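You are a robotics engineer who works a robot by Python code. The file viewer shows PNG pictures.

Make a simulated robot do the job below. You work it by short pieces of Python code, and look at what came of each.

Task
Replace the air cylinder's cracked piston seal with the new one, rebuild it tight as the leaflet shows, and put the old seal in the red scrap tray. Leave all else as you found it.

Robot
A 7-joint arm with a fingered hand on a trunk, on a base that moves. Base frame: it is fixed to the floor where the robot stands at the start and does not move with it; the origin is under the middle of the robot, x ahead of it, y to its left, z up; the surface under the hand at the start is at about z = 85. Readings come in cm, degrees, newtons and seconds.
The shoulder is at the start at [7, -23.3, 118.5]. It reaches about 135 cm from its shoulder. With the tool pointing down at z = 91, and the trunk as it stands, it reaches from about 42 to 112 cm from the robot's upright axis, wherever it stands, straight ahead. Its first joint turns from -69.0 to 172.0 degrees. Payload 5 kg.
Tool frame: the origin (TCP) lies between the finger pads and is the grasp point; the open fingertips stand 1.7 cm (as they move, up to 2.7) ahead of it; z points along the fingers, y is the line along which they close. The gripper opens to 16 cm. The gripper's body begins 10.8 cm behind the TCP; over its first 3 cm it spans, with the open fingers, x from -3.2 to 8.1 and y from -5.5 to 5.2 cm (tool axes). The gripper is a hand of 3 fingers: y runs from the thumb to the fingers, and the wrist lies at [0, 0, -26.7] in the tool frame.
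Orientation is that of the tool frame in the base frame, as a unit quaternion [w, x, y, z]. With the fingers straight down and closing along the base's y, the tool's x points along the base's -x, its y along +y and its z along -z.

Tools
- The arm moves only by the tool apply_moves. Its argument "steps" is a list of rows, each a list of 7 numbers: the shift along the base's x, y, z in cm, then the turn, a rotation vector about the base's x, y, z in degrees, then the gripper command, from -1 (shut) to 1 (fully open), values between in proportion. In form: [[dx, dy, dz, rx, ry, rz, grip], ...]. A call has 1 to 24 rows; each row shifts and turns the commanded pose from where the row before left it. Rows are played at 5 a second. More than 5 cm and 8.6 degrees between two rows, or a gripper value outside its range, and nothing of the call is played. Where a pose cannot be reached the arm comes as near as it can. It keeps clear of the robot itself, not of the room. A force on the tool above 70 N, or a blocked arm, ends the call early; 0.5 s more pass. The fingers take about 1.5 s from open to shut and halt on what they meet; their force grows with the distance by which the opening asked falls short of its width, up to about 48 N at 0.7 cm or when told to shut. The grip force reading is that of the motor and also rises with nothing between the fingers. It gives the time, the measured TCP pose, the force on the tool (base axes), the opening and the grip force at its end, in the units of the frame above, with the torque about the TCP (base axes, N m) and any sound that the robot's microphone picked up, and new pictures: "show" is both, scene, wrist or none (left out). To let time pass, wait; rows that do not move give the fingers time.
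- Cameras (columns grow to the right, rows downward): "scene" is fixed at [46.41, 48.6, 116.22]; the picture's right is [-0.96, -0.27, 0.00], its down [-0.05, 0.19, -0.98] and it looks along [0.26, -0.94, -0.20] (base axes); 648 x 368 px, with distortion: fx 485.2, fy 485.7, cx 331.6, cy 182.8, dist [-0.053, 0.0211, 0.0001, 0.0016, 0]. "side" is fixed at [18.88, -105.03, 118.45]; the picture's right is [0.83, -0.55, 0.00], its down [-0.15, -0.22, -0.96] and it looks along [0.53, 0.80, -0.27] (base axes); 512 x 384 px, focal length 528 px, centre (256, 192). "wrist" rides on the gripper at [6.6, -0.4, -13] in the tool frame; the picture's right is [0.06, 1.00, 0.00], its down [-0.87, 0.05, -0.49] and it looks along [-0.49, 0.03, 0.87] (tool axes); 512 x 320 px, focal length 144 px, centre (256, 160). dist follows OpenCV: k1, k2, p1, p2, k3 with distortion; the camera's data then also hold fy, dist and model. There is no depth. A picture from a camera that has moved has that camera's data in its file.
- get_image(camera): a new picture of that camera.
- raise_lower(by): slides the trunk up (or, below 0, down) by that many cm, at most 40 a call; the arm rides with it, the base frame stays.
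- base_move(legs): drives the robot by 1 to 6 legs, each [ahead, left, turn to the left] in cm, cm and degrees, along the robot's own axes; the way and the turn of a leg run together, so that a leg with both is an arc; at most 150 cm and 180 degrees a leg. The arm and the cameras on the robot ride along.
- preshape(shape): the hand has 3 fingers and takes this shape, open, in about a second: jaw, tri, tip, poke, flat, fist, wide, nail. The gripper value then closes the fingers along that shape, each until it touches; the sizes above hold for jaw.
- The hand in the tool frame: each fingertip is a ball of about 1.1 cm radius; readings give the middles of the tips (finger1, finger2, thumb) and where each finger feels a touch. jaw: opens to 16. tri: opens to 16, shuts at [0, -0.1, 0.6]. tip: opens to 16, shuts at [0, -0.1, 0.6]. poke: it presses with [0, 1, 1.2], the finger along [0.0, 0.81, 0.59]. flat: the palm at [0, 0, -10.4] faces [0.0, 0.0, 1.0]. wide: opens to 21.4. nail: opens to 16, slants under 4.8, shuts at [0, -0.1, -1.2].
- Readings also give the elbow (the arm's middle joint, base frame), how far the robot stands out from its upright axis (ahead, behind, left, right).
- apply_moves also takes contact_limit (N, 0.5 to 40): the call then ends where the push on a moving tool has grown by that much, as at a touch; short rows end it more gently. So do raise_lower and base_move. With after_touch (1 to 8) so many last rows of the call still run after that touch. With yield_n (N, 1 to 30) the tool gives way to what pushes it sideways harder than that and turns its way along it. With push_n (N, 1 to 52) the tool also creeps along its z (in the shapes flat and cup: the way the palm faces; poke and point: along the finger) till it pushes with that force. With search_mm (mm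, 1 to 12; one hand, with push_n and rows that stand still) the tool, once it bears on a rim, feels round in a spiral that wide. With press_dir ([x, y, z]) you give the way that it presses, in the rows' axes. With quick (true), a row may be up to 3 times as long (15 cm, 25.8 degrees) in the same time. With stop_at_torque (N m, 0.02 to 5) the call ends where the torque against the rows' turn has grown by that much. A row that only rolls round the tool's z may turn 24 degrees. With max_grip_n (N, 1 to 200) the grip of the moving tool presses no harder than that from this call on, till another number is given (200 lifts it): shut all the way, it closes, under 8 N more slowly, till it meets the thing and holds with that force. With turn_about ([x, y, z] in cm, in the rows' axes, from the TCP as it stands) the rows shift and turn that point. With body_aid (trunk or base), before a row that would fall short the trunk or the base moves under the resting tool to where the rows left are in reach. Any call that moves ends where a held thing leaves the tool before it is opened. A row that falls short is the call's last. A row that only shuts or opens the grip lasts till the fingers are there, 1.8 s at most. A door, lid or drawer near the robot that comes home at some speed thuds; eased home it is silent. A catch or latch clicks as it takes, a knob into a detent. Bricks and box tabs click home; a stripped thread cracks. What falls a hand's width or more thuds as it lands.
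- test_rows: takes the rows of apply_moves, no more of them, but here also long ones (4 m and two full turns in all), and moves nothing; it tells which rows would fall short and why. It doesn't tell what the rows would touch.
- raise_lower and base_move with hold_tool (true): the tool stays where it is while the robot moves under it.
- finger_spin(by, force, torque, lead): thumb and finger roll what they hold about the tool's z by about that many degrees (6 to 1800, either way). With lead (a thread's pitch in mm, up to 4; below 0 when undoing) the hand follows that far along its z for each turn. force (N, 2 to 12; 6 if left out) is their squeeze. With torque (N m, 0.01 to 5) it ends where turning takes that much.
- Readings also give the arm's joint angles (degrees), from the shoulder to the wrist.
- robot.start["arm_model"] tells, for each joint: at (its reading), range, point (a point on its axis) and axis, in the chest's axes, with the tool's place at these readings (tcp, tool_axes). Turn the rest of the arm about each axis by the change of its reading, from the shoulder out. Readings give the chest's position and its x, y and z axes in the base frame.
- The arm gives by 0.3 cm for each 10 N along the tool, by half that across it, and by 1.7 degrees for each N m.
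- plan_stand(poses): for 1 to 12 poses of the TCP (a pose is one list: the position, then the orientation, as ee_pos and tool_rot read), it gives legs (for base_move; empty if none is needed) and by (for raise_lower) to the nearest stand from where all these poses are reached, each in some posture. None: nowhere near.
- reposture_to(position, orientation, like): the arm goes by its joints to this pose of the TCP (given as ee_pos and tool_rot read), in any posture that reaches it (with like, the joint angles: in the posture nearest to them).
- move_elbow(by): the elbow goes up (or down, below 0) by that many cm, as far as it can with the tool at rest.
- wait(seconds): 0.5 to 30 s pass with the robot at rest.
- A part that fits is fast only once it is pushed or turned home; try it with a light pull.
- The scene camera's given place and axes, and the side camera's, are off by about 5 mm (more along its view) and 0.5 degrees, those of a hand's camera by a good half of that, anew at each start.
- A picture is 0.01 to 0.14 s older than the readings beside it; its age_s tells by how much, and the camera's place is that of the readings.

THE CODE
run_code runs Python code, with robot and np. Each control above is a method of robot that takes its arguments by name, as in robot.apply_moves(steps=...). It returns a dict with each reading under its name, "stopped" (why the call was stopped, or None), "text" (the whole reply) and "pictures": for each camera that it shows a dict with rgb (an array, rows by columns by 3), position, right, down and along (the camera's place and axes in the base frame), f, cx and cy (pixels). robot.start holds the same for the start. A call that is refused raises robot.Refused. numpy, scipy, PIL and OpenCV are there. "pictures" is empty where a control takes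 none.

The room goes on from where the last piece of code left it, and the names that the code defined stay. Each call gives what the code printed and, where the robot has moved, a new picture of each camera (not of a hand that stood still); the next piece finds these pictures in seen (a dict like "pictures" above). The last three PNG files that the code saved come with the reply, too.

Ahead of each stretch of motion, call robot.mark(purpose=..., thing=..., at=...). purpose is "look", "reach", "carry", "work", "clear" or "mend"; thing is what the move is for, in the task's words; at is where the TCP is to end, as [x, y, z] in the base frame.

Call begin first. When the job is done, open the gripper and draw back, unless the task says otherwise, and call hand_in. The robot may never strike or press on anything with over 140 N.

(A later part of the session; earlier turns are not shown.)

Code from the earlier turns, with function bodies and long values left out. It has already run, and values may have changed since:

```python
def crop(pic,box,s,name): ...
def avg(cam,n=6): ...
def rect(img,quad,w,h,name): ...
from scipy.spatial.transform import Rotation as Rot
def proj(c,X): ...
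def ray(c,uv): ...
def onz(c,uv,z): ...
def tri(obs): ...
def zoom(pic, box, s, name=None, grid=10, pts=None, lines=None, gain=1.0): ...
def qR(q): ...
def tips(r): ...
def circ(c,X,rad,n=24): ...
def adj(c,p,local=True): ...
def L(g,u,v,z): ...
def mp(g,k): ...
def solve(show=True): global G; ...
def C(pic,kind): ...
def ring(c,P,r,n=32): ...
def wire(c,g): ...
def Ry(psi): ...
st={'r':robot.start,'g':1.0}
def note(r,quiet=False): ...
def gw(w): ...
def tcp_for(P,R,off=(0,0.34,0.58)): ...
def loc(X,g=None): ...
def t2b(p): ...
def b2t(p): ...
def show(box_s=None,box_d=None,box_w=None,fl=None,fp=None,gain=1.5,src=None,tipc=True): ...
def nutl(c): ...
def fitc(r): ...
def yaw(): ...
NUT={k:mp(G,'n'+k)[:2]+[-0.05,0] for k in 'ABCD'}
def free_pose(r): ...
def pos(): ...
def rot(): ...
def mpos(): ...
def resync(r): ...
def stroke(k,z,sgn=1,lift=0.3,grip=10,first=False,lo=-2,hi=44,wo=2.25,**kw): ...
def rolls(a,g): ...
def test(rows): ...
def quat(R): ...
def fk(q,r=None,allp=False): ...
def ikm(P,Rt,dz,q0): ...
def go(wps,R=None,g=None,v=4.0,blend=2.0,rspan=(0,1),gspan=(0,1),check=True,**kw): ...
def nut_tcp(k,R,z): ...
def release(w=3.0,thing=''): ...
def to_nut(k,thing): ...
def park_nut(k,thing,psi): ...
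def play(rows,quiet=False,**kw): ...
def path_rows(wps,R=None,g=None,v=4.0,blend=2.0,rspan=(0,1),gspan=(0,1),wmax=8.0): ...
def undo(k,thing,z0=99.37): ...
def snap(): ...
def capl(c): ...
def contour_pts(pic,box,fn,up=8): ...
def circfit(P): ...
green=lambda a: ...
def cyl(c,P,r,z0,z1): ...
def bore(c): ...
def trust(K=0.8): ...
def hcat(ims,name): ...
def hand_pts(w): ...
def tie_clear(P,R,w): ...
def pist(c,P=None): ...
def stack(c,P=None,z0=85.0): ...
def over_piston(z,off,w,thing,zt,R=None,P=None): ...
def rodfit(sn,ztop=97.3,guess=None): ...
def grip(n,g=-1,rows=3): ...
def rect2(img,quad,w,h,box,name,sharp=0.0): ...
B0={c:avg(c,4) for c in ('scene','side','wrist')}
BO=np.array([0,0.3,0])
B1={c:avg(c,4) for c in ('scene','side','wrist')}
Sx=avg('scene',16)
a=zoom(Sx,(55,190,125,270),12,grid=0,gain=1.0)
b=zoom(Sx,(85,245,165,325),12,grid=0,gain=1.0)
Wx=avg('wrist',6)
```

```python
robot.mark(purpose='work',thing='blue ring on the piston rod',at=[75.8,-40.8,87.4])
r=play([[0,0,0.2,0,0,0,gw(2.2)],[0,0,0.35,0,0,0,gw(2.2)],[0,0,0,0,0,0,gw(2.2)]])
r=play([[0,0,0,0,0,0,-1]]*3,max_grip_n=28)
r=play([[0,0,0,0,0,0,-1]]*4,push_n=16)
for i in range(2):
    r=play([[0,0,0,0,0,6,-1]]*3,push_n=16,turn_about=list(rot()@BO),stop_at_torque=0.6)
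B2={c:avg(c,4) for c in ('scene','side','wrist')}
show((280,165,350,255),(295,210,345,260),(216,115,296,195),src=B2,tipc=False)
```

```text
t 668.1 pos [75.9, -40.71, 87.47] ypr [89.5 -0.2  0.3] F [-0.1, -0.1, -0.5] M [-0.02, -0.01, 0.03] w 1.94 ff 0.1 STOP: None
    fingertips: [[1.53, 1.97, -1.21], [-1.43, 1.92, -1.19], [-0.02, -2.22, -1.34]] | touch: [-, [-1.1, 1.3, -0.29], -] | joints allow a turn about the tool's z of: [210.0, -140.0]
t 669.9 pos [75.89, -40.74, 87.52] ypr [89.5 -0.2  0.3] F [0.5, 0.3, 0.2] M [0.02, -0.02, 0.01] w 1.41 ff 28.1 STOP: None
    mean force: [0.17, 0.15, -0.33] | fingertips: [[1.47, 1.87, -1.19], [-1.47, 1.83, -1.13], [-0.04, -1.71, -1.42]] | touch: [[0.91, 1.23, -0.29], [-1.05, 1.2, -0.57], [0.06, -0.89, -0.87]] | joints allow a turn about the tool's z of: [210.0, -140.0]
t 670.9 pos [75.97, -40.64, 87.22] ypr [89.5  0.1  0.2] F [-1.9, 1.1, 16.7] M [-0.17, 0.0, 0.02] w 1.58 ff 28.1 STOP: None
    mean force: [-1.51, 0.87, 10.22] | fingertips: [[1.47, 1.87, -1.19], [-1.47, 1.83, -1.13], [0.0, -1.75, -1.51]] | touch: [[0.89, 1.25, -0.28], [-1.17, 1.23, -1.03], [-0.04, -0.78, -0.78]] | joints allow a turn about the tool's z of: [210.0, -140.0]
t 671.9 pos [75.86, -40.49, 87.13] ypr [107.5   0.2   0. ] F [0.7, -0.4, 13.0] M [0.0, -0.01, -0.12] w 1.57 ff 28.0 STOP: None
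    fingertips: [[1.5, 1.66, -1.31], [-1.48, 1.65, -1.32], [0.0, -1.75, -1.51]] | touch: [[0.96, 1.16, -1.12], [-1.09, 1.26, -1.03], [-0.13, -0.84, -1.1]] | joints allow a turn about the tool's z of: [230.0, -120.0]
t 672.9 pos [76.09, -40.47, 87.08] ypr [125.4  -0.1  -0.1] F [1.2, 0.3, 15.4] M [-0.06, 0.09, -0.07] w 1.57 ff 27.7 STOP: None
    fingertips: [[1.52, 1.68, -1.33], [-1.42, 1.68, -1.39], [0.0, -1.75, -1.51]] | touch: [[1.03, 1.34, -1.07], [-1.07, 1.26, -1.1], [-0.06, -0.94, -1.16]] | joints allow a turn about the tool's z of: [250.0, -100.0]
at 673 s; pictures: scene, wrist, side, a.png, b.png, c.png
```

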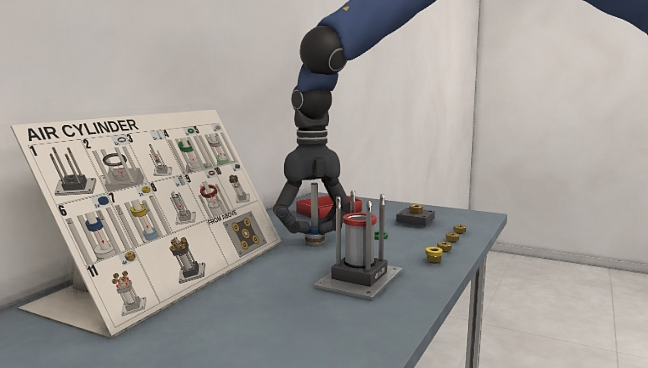

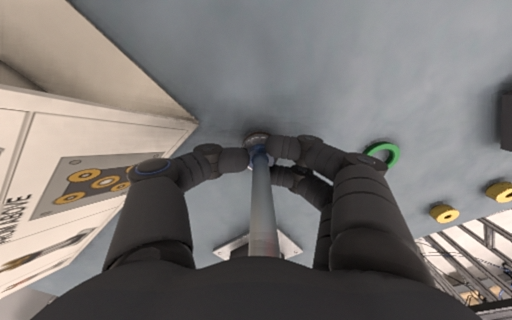

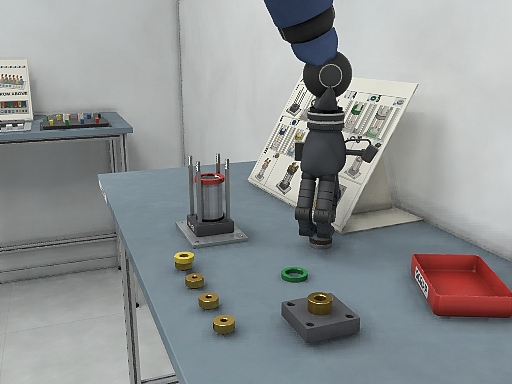

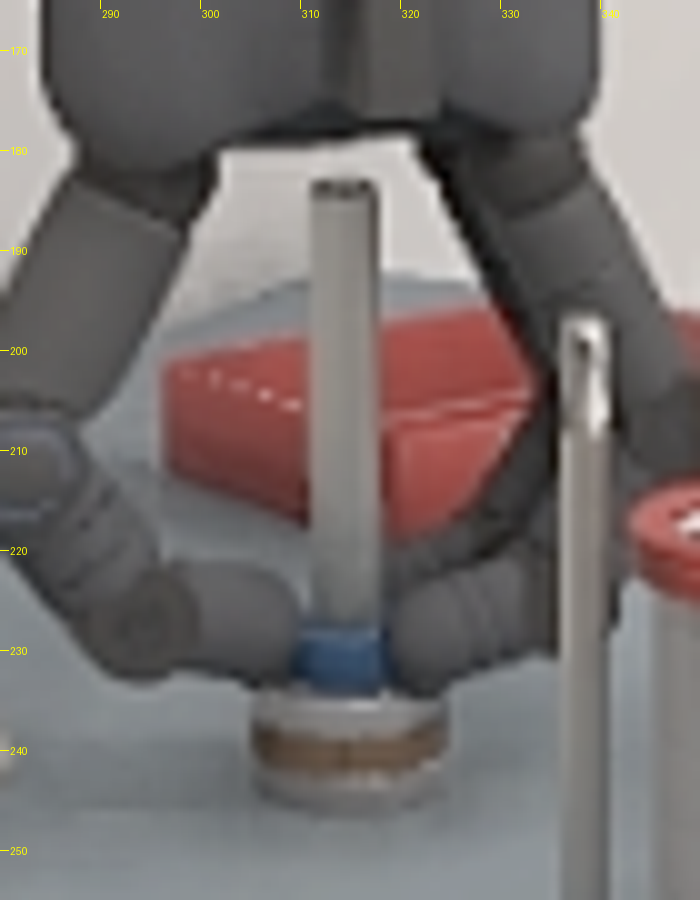

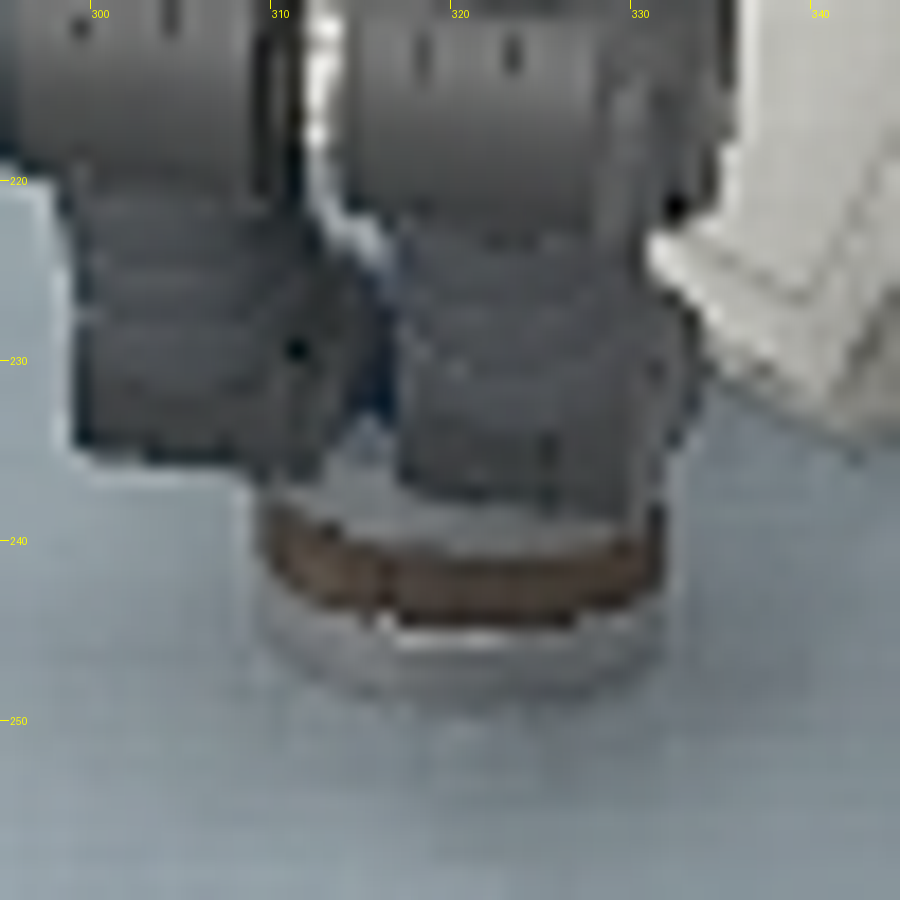

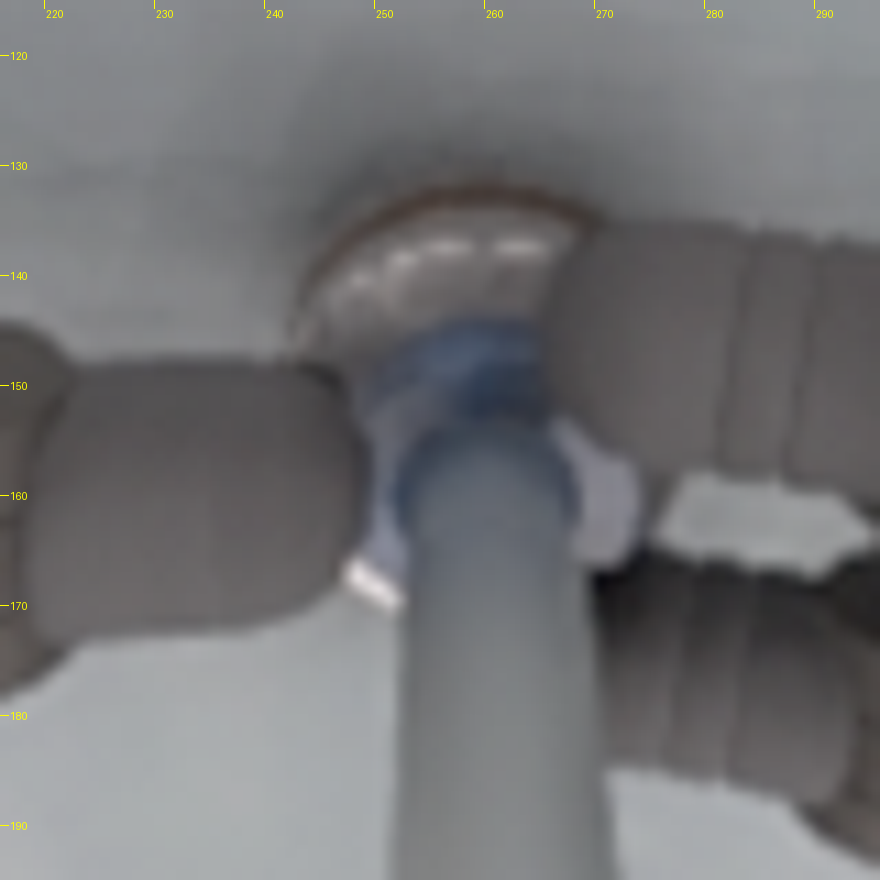

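```python
print(st['r']['joint angles'], st['r']['elbow'])
am=robot.start['arm_model']; print(am)
def RH(az,alpha=90,th=-25):
    # tool z toward azimuth az, alpha from straight down; tool direction at angle th (from +x to +y) is the low side
    a=np.radians(az); al=np.radians(alpha)
    z=np.array([np.sin(al)*np.cos(a),np.sin(al)*np.sin(a),-np.cos(al)])
    d=np.array([-np.cos(al)*np.cos(a),-np.cos(al)*np.sin(a),-np.sin(al)])
    e=np.cross(z,d); t=np.radians(th)
    x=np.cos(t)*d-np.sin(t)*e; y=np.cross(z,x)
    return np.c_[x,y,z]
for k,az in (('A',10),('A',32),('A',55),('A',75),('D',80),('D',100),('D',122)):
    R=RH(az); t=np.r_[NUT[k],100.5]+R[:,2]*0.5
    Rm=RH(az,0)
    rows=[[0,0,8,0,0,0,-1]]
    rv=Rot.from_matrix(Rm@rot().T).as_rotvec(degrees=True); mid=np.r_[(pos()[:2]+t[:2])/2,106]
    rows.append(list(mid-pos()-[0,0,8])+list(rv)+[-1])
    rows.append(list(t+[0,0,3]-mid)+list(Rot.from_matrix(R@Rm.T).as_rotvec(degrees=True))+[-1])
    rows.append([0,0,-3,0,0,0,-1])
    x=test(rows); print(k,az,x['text'] if isinstance(x,dict) else x); print()
```

```text
[-46.6, 142.9, 24.2, 104.6, -47.7, 23.7, -68.7] [42.43, -56.02, 147.1]
{'at': [-13.4, 140.94, 26.02, 120.96, -62.89, 42.56, 60.1], 'range': [[-66.0, 170.0], [-23.0, 147.0], [-147.0, 147.0], [2.0, 144.0], [-84.0, 84.0], [-115.0, 115.0], [-172.0, 172.0]], 'point': [[6.67, -14.0, 0.13], [6.67, -22.8, 0.17], [9.67, -33.36, 12.95], [20.19, -56.71, 43.01], [52.83, -32.0, 31.27], [58.38, -35.24, 24.39], [58.41, -35.28, 18.89]], 'axis': [[0.0, -1.0, 0.0044], [-0.9734, 0.001, 0.229], [0.1778, -0.6268, 0.7586], [-0.2973, 0.7006, 0.6486], [0.6351, -0.3621, 0.6823], [0.4991, 0.8665, -0.0047], [0.0047, -0.0081, -1.0]], 'slides': [False, False, False, False, False, False, False], 'tcp': [58.51, -35.45, -2.29], 'tool_axes':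 [[-1.0, 0.0006, -0.0047], [0.0006, 1.0, -0.0081], [0.0047, -0.0081, -1.0]]}
A 10 would fall short: row 3, 4 (row 3: joint 4 at its end (1 is at the shoulder); short by 5.8 cm and 48.0 degrees; the last pose is in reach with the trunk moved by 15.0 cm; with body_aid the robot looks for a place from which the rows are in reach)
fingertips at the last pose, as now bent (base frame): [[58.1, -24.7, 99.6], [58.4, -25.9, 102.3], [58.7, -28.4, 99.5]]

A 32 would fall short: row 3, 4 (row 3: joint 4 at its end (1 is at the shoulder); short by 4.1 cm and 33.0 degrees; the last pose is in reach with the trunk moved by 5.0 cm; with body_aid the robot looks for a place from which the rows are in reach)
fingertips at the last pose, as now bent (base frame): [[57.5, -25.3, 99.6], [58.1, -26.4, 102.3], [59.4, -28.5, 99.5]]

A 55 every row is in reach
fingertips at the last pose, as now bent (base frame): [[57.1, -26.2, 99.6], [58.1, -26.9, 102.3], [60.1, -28.4, 99.5]]

A 75 every row is in reach
fingertips at the last pose, as now bent (base frame): [[57.1, -27.0, 99.6], [58.3, -27.3, 102.3], [60.7, -28.1, 99.5]]

D 80 every row is in reach
fingertips at the last pose, as now bent (base frame): [[62.2, -28.3, 99.6], [63.5, -28.5, 102.3], [65.9, -29.1, 99.5]]

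D 100 every row is in reach
fingertips at the last pose, as now bent (base frame): [[62.5, -29.1, 99.6], [63.8, -28.9, 102.3], [66.2, -28.5, 99.5]]

D 122 would fall short: row 3, 4 (row 3: joint 1 at its end (1 is at the shoulder); short by 0.9 cm and 9.0 degrees; another posture of the arm reaches the last pose; with body_aid the robot looks for a place from which the rows are in reach)
fingertips at the last pose, as now bent (base frame): [[63.2, -29.7, 99.6], [64.2, -29.0, 102.3], [66.3, -27.8, 99.5]]
at 673 s; pictures: scene, wrist, side
```

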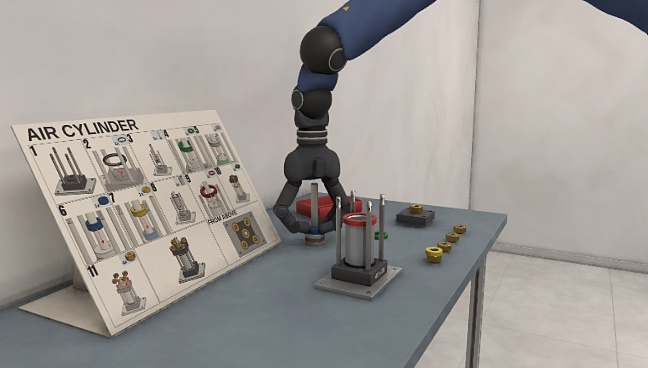

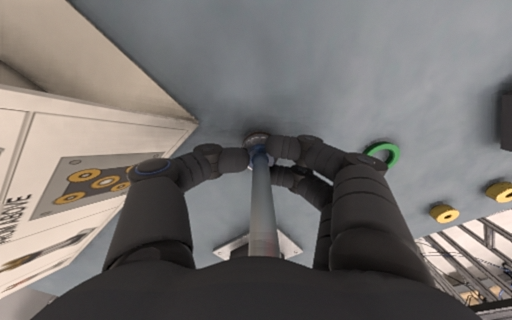

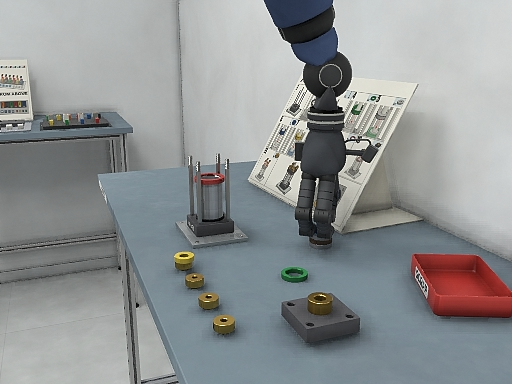

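```python
robot.mark(purpose='carry',thing='piston held by its blue ring, to hook on a tie rod',at=[76,-40.5,90.5])
r=play([[0,0,0.25,0,0,0,-1],[0,0,3.2,0,0,0,-1],[0,0,0,0,0,0,-1],[0,0,0,0,0,0,-1],[0,0,0,0,0,0,-1]],max_grip_n=38)
B3={c:avg(c,3) for c in ('scene','side','wrist')}
show((280,155,350,255),None,(196,115,316,265),src=B3,tipc=False)
```

```text
t 674.8 pos [75.91, -40.51, 89.86] ypr [125.5  -0.2   0.1] F [0.7, 0.1, -1.7] M [0.0, -0.02, 0.01] w 1.3 ff 38.7 STOP: None
    mean force: [-0.32, 0.08, -1.37] | fingertips: [[1.49, 1.73, -1.11], [-1.52, 1.8, -1.14], [-0.06, -1.58, -1.37]] | touch: [[1.04, 1.18, -0.88], [-1.15, 1.19, -1.01], [-0.08, -0.89, -0.98]] | joints allow a turn about the tool's z of: [250.0, -100.0]
at 675 s; pictures: scene, wrist, side, a.png, c.png
```

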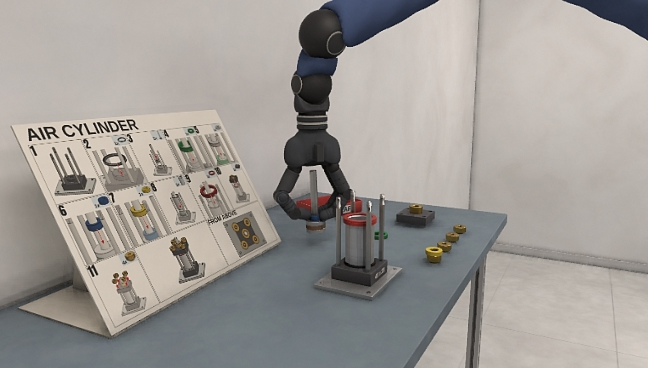

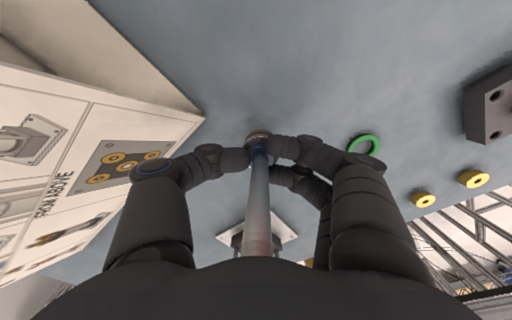

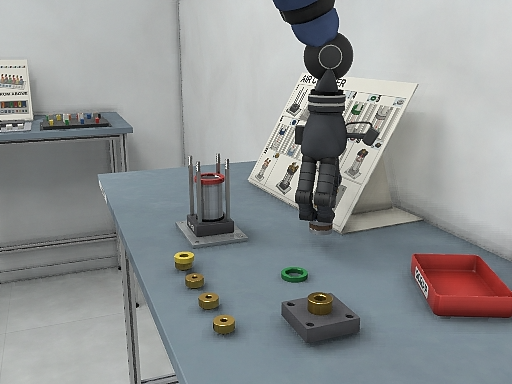

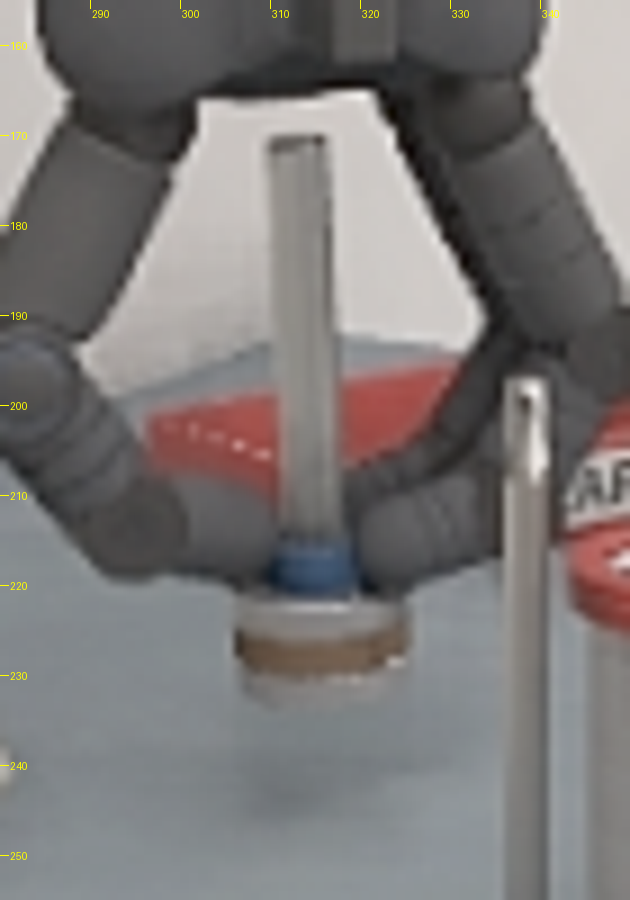

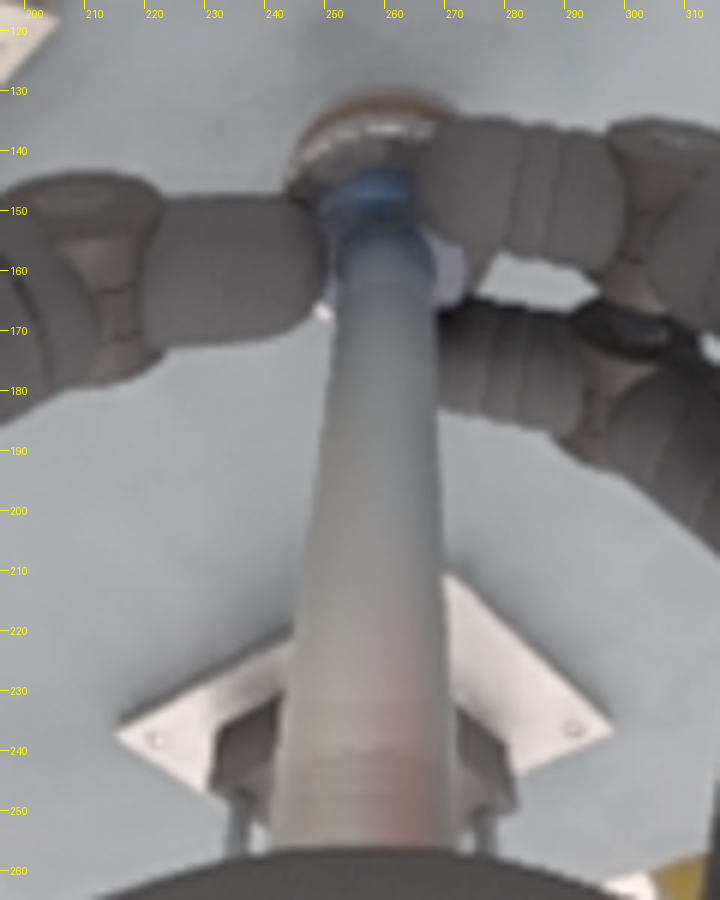

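```python
AZ=86; RHK=RH(AZ,90,-25)
HO=np.array([0,0.44,-1.0])
def hook_tcp(z,R=None): 
    R=RHK if R is None else R
    return np.r_[NUT['D'],z]-R@HO
t=hook_tcp(102.3); p=pos()
robot.mark(purpose='carry',thing='piston held by its blue ring, to hook on a tie rod',at=list(hook_tcp(100.5)))
rows=path_rows([[p[0]-1,p[1]+1,101],[t[0]+2,t[1]-3,105],t],RHK,None,v=2.0,blend=6,rspan=(0.05,0.85),wmax=7.0)
print(len(rows), t)
x=test(rows[:24]); print(x['text'])
r=play(rows)
r=note(robot.wait(seconds=0.5))
print(r['joint angles'],r['elbow'])
def head(c,o=np.array([0,0.44,-0.1]),R=None,p=None):
    R=qR(st['r']['tool_rot']) if R is None else R; p=mpos() if p is None else p
    out=[]
    for z,r_ in ((0,1.93),(1.53,2.0),(2.28,1.93),(-1.05,1.25),(-10,0.7)):
        out.append(proj(c,[p+R@(o+[r_*np.cos(a),r_*np.sin(a),z]) for a in np.linspace(0,2*np.pi,32)]))
    out.append(ring(c,np.r_[NUT['D'],99.1],0.4))
    return out
H0={c:avg(c,3) for c in ('scene','side','wrist')}
show((310,150,410,230),(180,120,290,200),(196,85,316,265),src=H0,tipc=False,fl=head)
```

```text
21 [ 65.27 -26.8  102.11]
every row is in reach
fingertips at the last pose, as now bent (base frame): [[62.8, -27.9, 101.2], [63.9, -27.9, 104.0], [66.4, -28.3, 101.2]]
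t 679.5 pos [65.19, -26.9, 101.88] ypr [ -3.7 -65.2  90. ] F [-0.4, -0.2, -1.0] M [0.01, 0.03, 0.02] w 0.91 ff 38.0 STOP: None
    fingertips: [[1.5, 1.52, -1.27], [-1.5, 1.5, -1.26], [0.06, -1.62, -1.37]] | touch: [[1.03, 0.89, -0.74], [-1.07, 0.96, -0.85], [-0.09, -0.87, -0.29]] | joints allow a turn about the tool's z of: [150.0, -200.0]
t 680.0 pos [65.19, -26.91, 101.91] ypr [ -3.7 -65.2  90. ] F [-0.2, 0.6, -1.7] M [0.05, 0.03, -0.03] w 0.92 ff 38.1 STOP: None
    mean force: [0.09, 0.28, -2.13] | fingertips: [[1.5, 1.52, -1.27], [-1.5, 1.5, -1.26], [0.06, -1.62, -1.37]] | touch: [[1.0, 0.96, -0.7], [-1.02, 1.05, -0.81], [-0.07, -0.93, -0.33]]
[-58.4, 106.1, 30.3, 113.5, 25.3, 51.9, 18.8] [23.4, -76.64, 124.71]
at 680 s; pictures: scene, wrist, side, a.png, b.png, c.png
```

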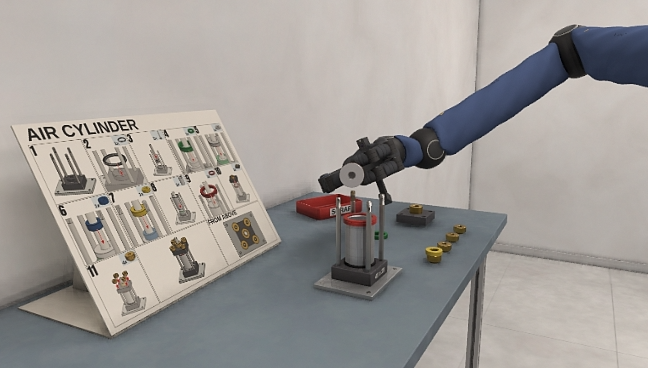

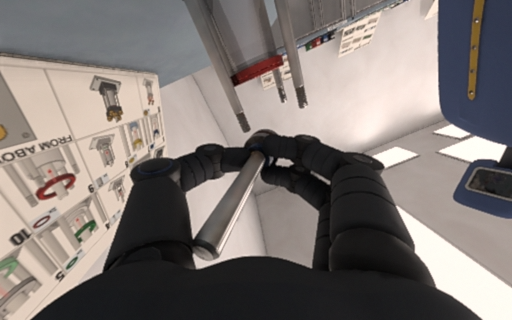

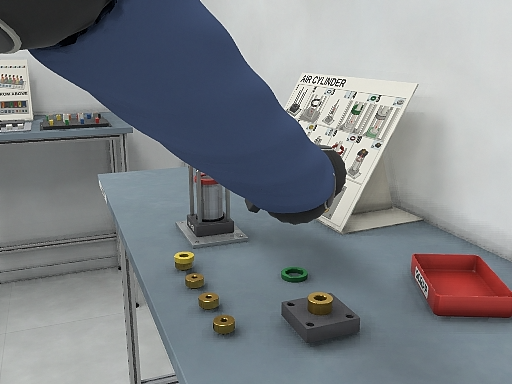

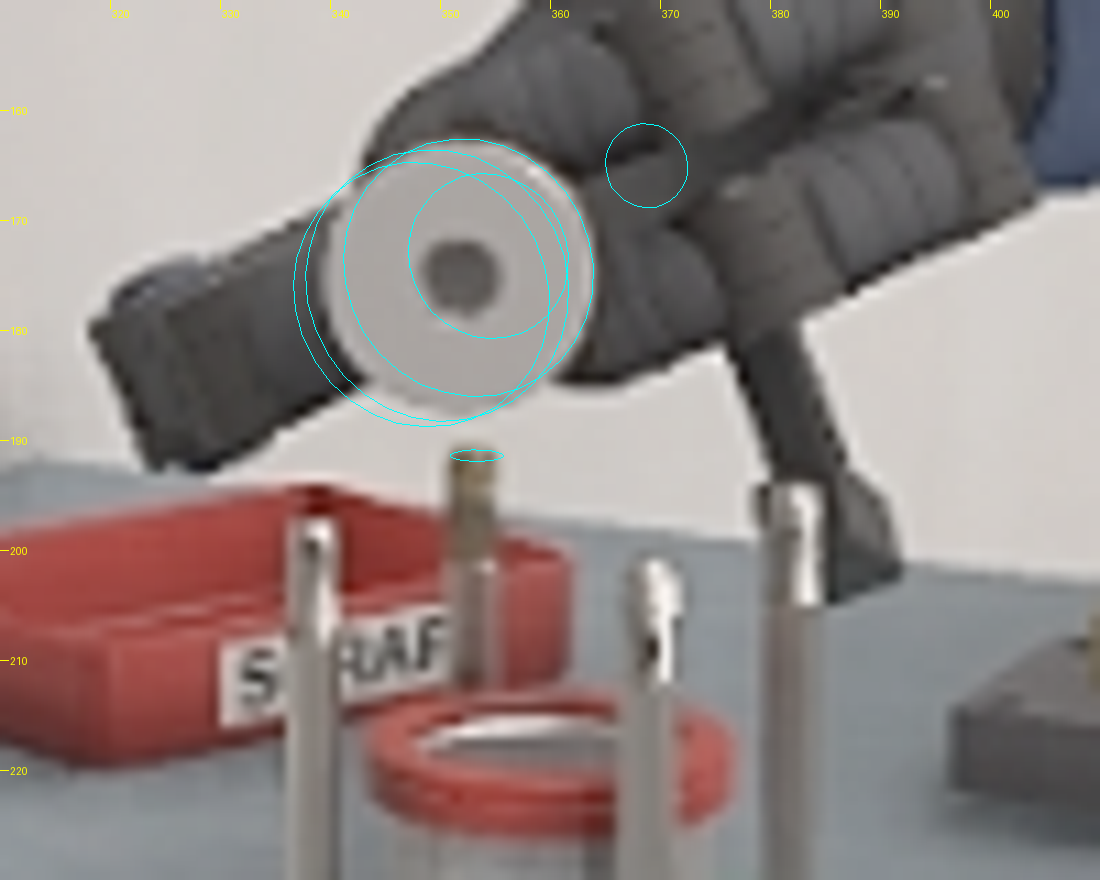

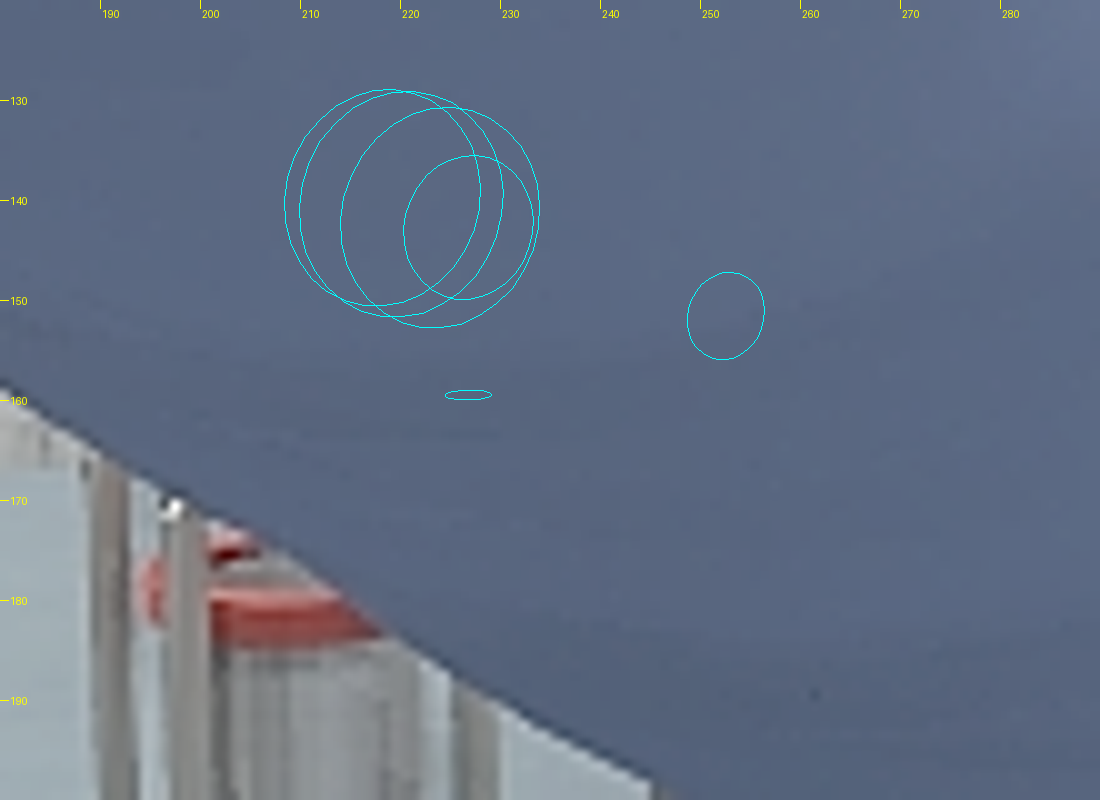

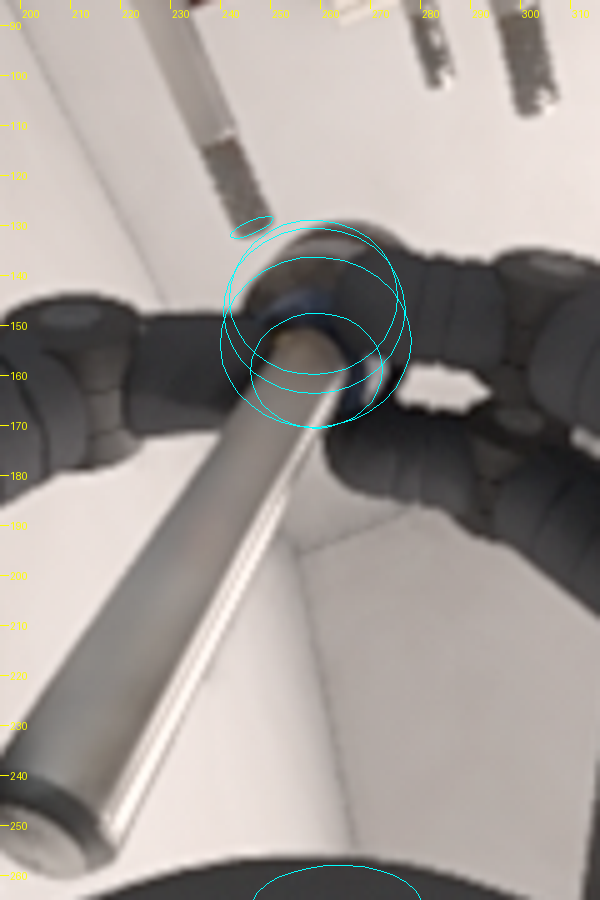

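```python
from scipy.optimize import least_squares
H0={c:avg(c,6) for c in ('scene','wrist')}
zoom(H0['wrist'],(185,110,305,270),6,'c.png',gain=2.2)
zoom(H0['scene'],(330,155,375,200),18,'a.png',gain=1.2,grid=5)
```

```text
at 680 s; pictures: c.png, a.png
```

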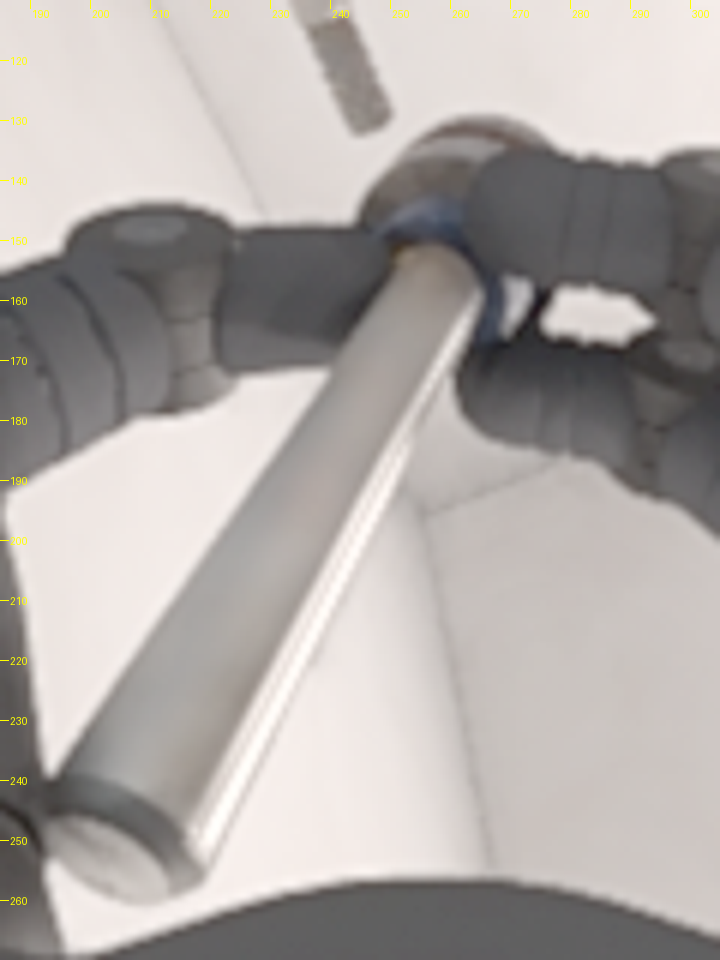

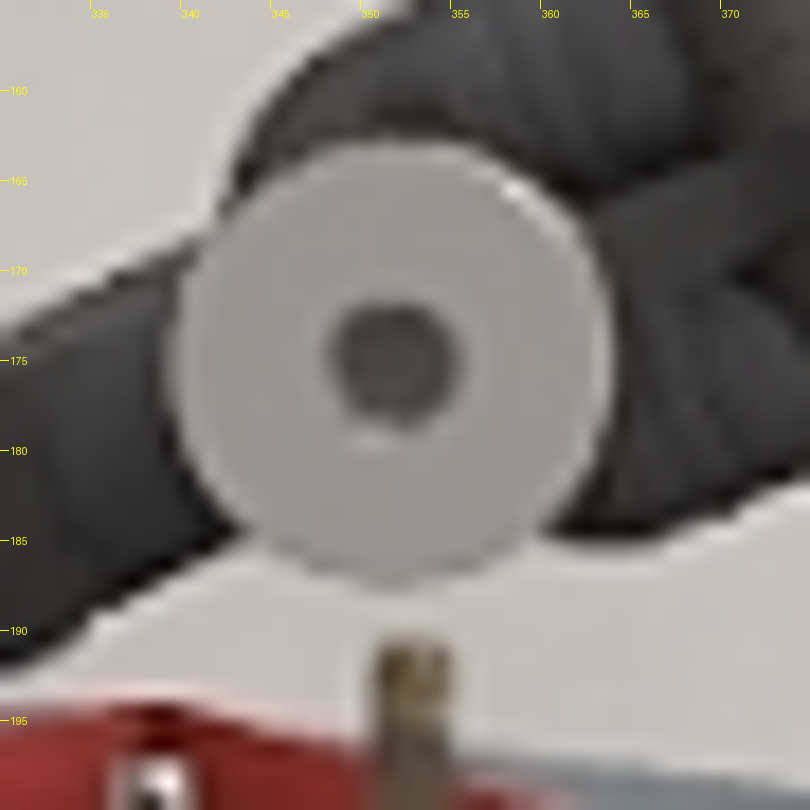

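```python
cw=C(H0['wrist'],'w'); cs=C(H0['scene'],'s')
Rm=qR(st['r']['tool_rot']); pm=mpos()
def axis_of(x):
    d=np.array([x[3],x[4],1.]); d/=np.linalg.norm(d); return np.array(x[:3]),d   # disc face centre, direction toward flange (tool frame)
def raydist(c,uv,P,d):
    v=ray(c,uv); n=np.cross(v,d); n/=np.linalg.norm(n); return abs((P-c['position'])@n)
def res(x):
    o,d=axis_of(x); O=pm+Rm@o; D=Rm@d
    e=[(raydist(cw,uv,O,D)-0.7)*10 for uv in ((250.3,153.5),(195.5,239),(264.8,159),(219.3,255),(223,196.5),(242,207.5))]
    e+=list((proj(cw,O-D*10.02)[0]-[202.8,253])*0.5)
    e+=list(proj(cs,O+D*2.28)[0]-[351.8,174.8])
    return e
s=least_squares(res,[0,0.4,0,-0.1,0.3]); o,d=axis_of(s.x); print(o,d,np.round(s.fun,2),'tilt',np.degrees(np.arccos(d[2])))
O=pm+Rm@o; D=Rm@d; print('base',O,D,'az',np.degrees(np.arctan2(D[1],D[0])),'el',np.degrees(np.arcsin(D[2])))
for nm,t,r_ in zip(('f1','f2','th'),st['r']['fingertips'],(1.0,1.0,1.17)):
    q=np.array(t)-o; a=q@d; print(nm,'axial',round(a,2),'radial',round(np.linalg.norm(q-a*d),2),'surface',round(np.linalg.norm(q-a*d)-r_,2), 'touch', end=' ')
    q=np.array(st['r']['touch'][('f1','f2','th').index(nm)])-o; a=q@d; print(round(a,2),round(np.linalg.norm(q-a*d),2))
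def head2(c,o=None,d=None):
    o=PO if o is None else o; d=PD if d is None else d
    R=qR(st['r']['tool_rot']); p=mpos(); e1=np.cross([0,1,0],d); e1/=np.linalg.norm(e1); e2=np.cross(d,e1)
    out=[proj(c,[p+R@(o+d*z+r_*(np.cos(a)*e1+np.sin(a)*e2)) for a in np.linspace(0,2*np.pi,32)]) for z,r_ in ((0,1.93),(1.53,2.0),(2.28,1.93),(-1.05,1.25),(-10,0.58))]
    return out+[ring(c,np.r_[NUT['D'],99.1],0.4)]
PO,PD=o,d
show((330,155,375,200),None,(185,110,305,270),src=H0,tipc=False,fl=head2,gain=2)
```

```text
[-0.09  0.47  0.17] [0.03 0.27 0.96] [ 0.99 -0.46  0.27 -0.11 -0.13  0.12  0.24  0.18 -0.4   0.61] tilt 15.790106807380587
base [ 64.81 -26.71 102.19] [-0.19  0.98  0.09] az 101.20245373680937 el 5.11428904151101
f1 axial -1.06 radial 2.14 surface 1.14 touch -0.68 1.31
f2 axial -1.14 radial 1.95 surface 0.95 touch -0.81 1.23
th axial -2.05 radial 1.61 surface 0.44 touch -0.86 1.22
at 680 s; pictures: a.png, c.png
```

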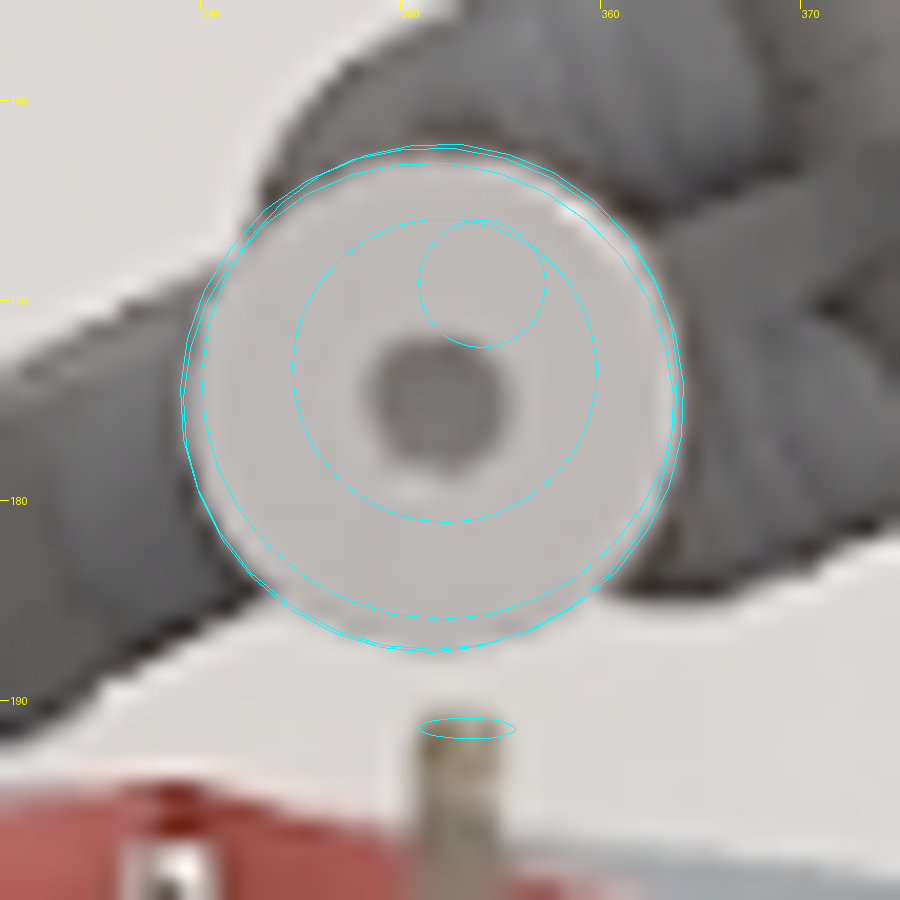

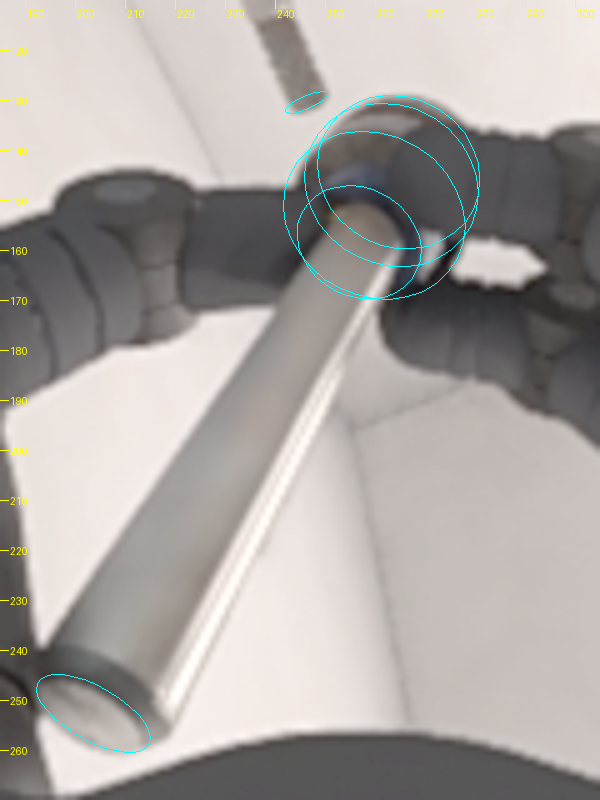

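```python
def R_for_piston(az,alpha,th,d=None):
    d=PD if d is None else d
    e1=np.array([1.,0,0])-d*d[0]; e1/=np.linalg.norm(e1); Pt=np.c_[e1,np.cross(d,e1),d]
    return RH(az,alpha,th)@Pt.T
AZ=101; RK=R_for_piston(AZ,90,-50); DA=RK@PD; print(DA,RK[:,2])
def tcp_for(O,R): return np.array(O)-R@PO
Ok=np.r_[NUT['D'],100.55]+0.75*DA
robot.mark(purpose='work',thing="blue ring: hook the piston's disc on the tie rod",at=list(tcp_for(Ok,RK)))
trust()
r=go([tcp_for(Ok+[0,0,1.1],RK)],RK,v=0.6)
r=note(robot.wait(seconds=0.5))
H1={c:avg(c,4) for c in ('scene','wrist')}
show((325,155,385,215),None,(185,100,305,270),src=H1,tipc=False,fl=head2,gain=2)
print(mpos()+qR(r['tool_rot'])@PO, Ok)
```

```text
[-0.19  0.98 -0.  ] [ 0.01  0.98 -0.19]
t 681.2 pos [64.76, -27.21, 101.25] ypr [  8.9 -40.3  75.5] F [0.5, 0.4, -1.1] M [0.0, -0.04, 0.04] w 0.9 ff 37.5 STOP: None
    fingertips: [[1.5, 1.52, -1.27], [-1.5, 1.5, -1.26], [0.06, -1.62, -1.37]] | touch: [[1.05, 0.94, -0.73], [-1.03, 1.01, -0.81], [-0.06, -0.87, -0.24]] | joints allow a turn about the tool's z of: [140.0, -230.0]
t 681.8 pos [64.76, -27.2, 101.21] ypr [  9.  -40.4  75.5] F [-0.1, 0.0, -2.2] M [0.05, 0.01, -0.04] w 0.9 ff 37.9 STOP: None
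    mean force: [0.23, 0.12, -1.78] | fingertips: [[1.5, 1.52, -1.27], [-1.5, 1.5, -1.26], [0.06, -1.62, -1.37]] | touch: [[1.04, 0.92, -0.7], [-1.12, 0.99, -0.77], [-0.08, -0.94, -0.33]]
[ 64.52 -26.95 101.58] [ 64.66 -27.03 100.55]
at 682 s; pictures: scene, wrist, side, a.png, c.png
```

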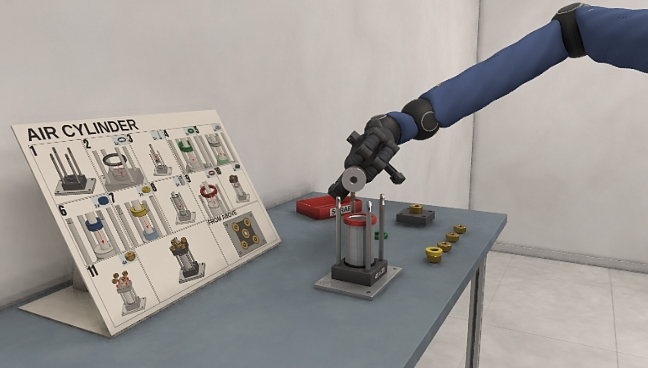

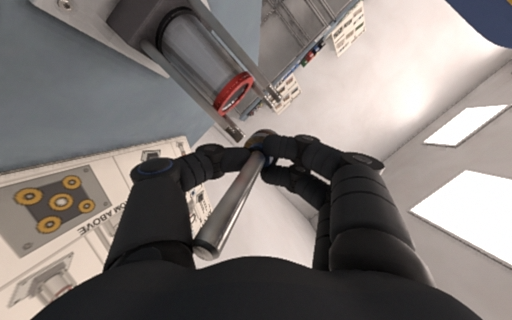

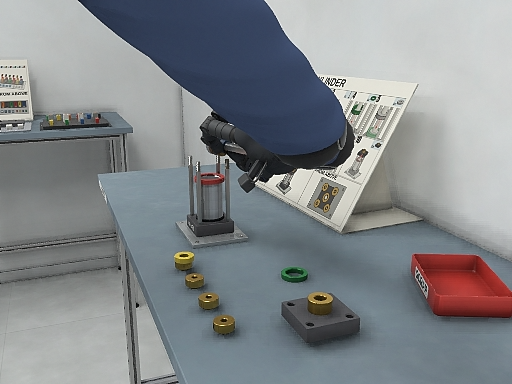

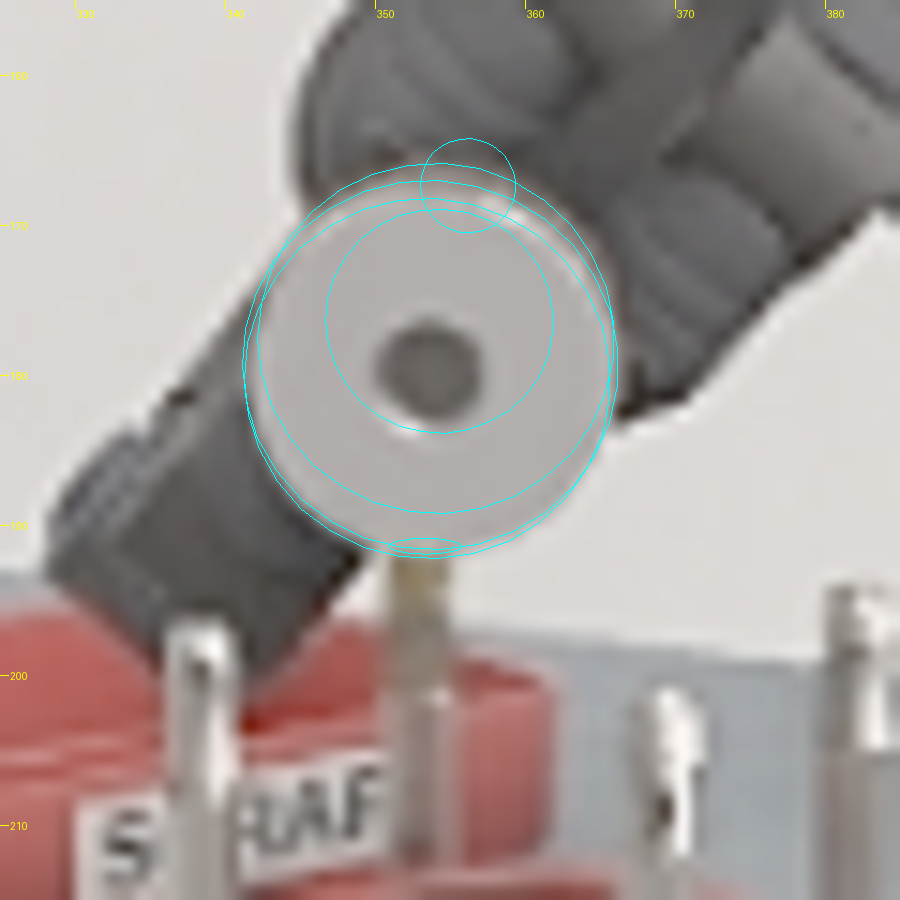

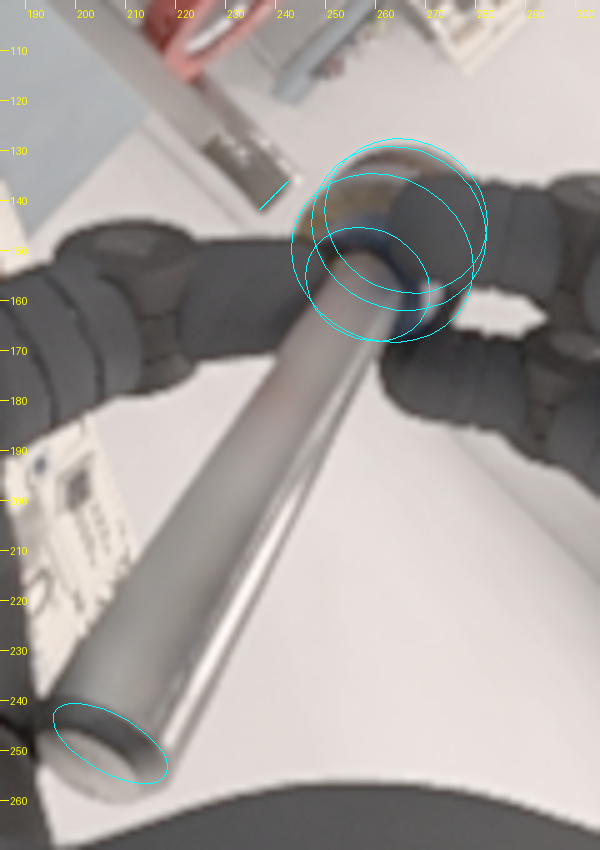

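```python
trust()
r=go([tcp_for(Ok+[0.06,0,-0.05],RK)],RK,v=0.3,contact_limit=3)
print(mpos()+qR(r['tool_rot'])@PO)
H2={c:avg(c,4) for c in ('scene','wrist','side')}
show((325,155,385,215),(190,120,270,200),(215,110,295,190),src=H2,tipc=False,gain=2)
```

```text
t 683.5 pos [65.04, -27.22, 100.28] ypr [  9.2 -40.1  75.6] F [1.3, 0.2, -1.5] M [0.03, -0.02, 0.01] w 0.83 ff 38.1 STOP: stopped in row 5: the force on the tool changed by as much as was asked; the commanded pose now lies on the row's line, as far along as the tool got
    fingertips: [[1.5, 1.52, -1.27], [-1.5, 1.5, -1.26], [-0.01, -1.63, -1.42]] | touch: [[1.01, 0.99, -0.87], [-1.13, 0.96, -0.75], [-0.12, -0.95, -0.29]] | joints allow a turn about the tool's z of: [140.0, -230.0] | stopped in row 5: the force on the tool changed by as much as was asked; the commanded pose now lies on the row's line, as far along as the tool got
[ 64.8  -26.97 100.65]
at 684 s; pictures: scene, wrist, side, a.png, b.png, c.png
```

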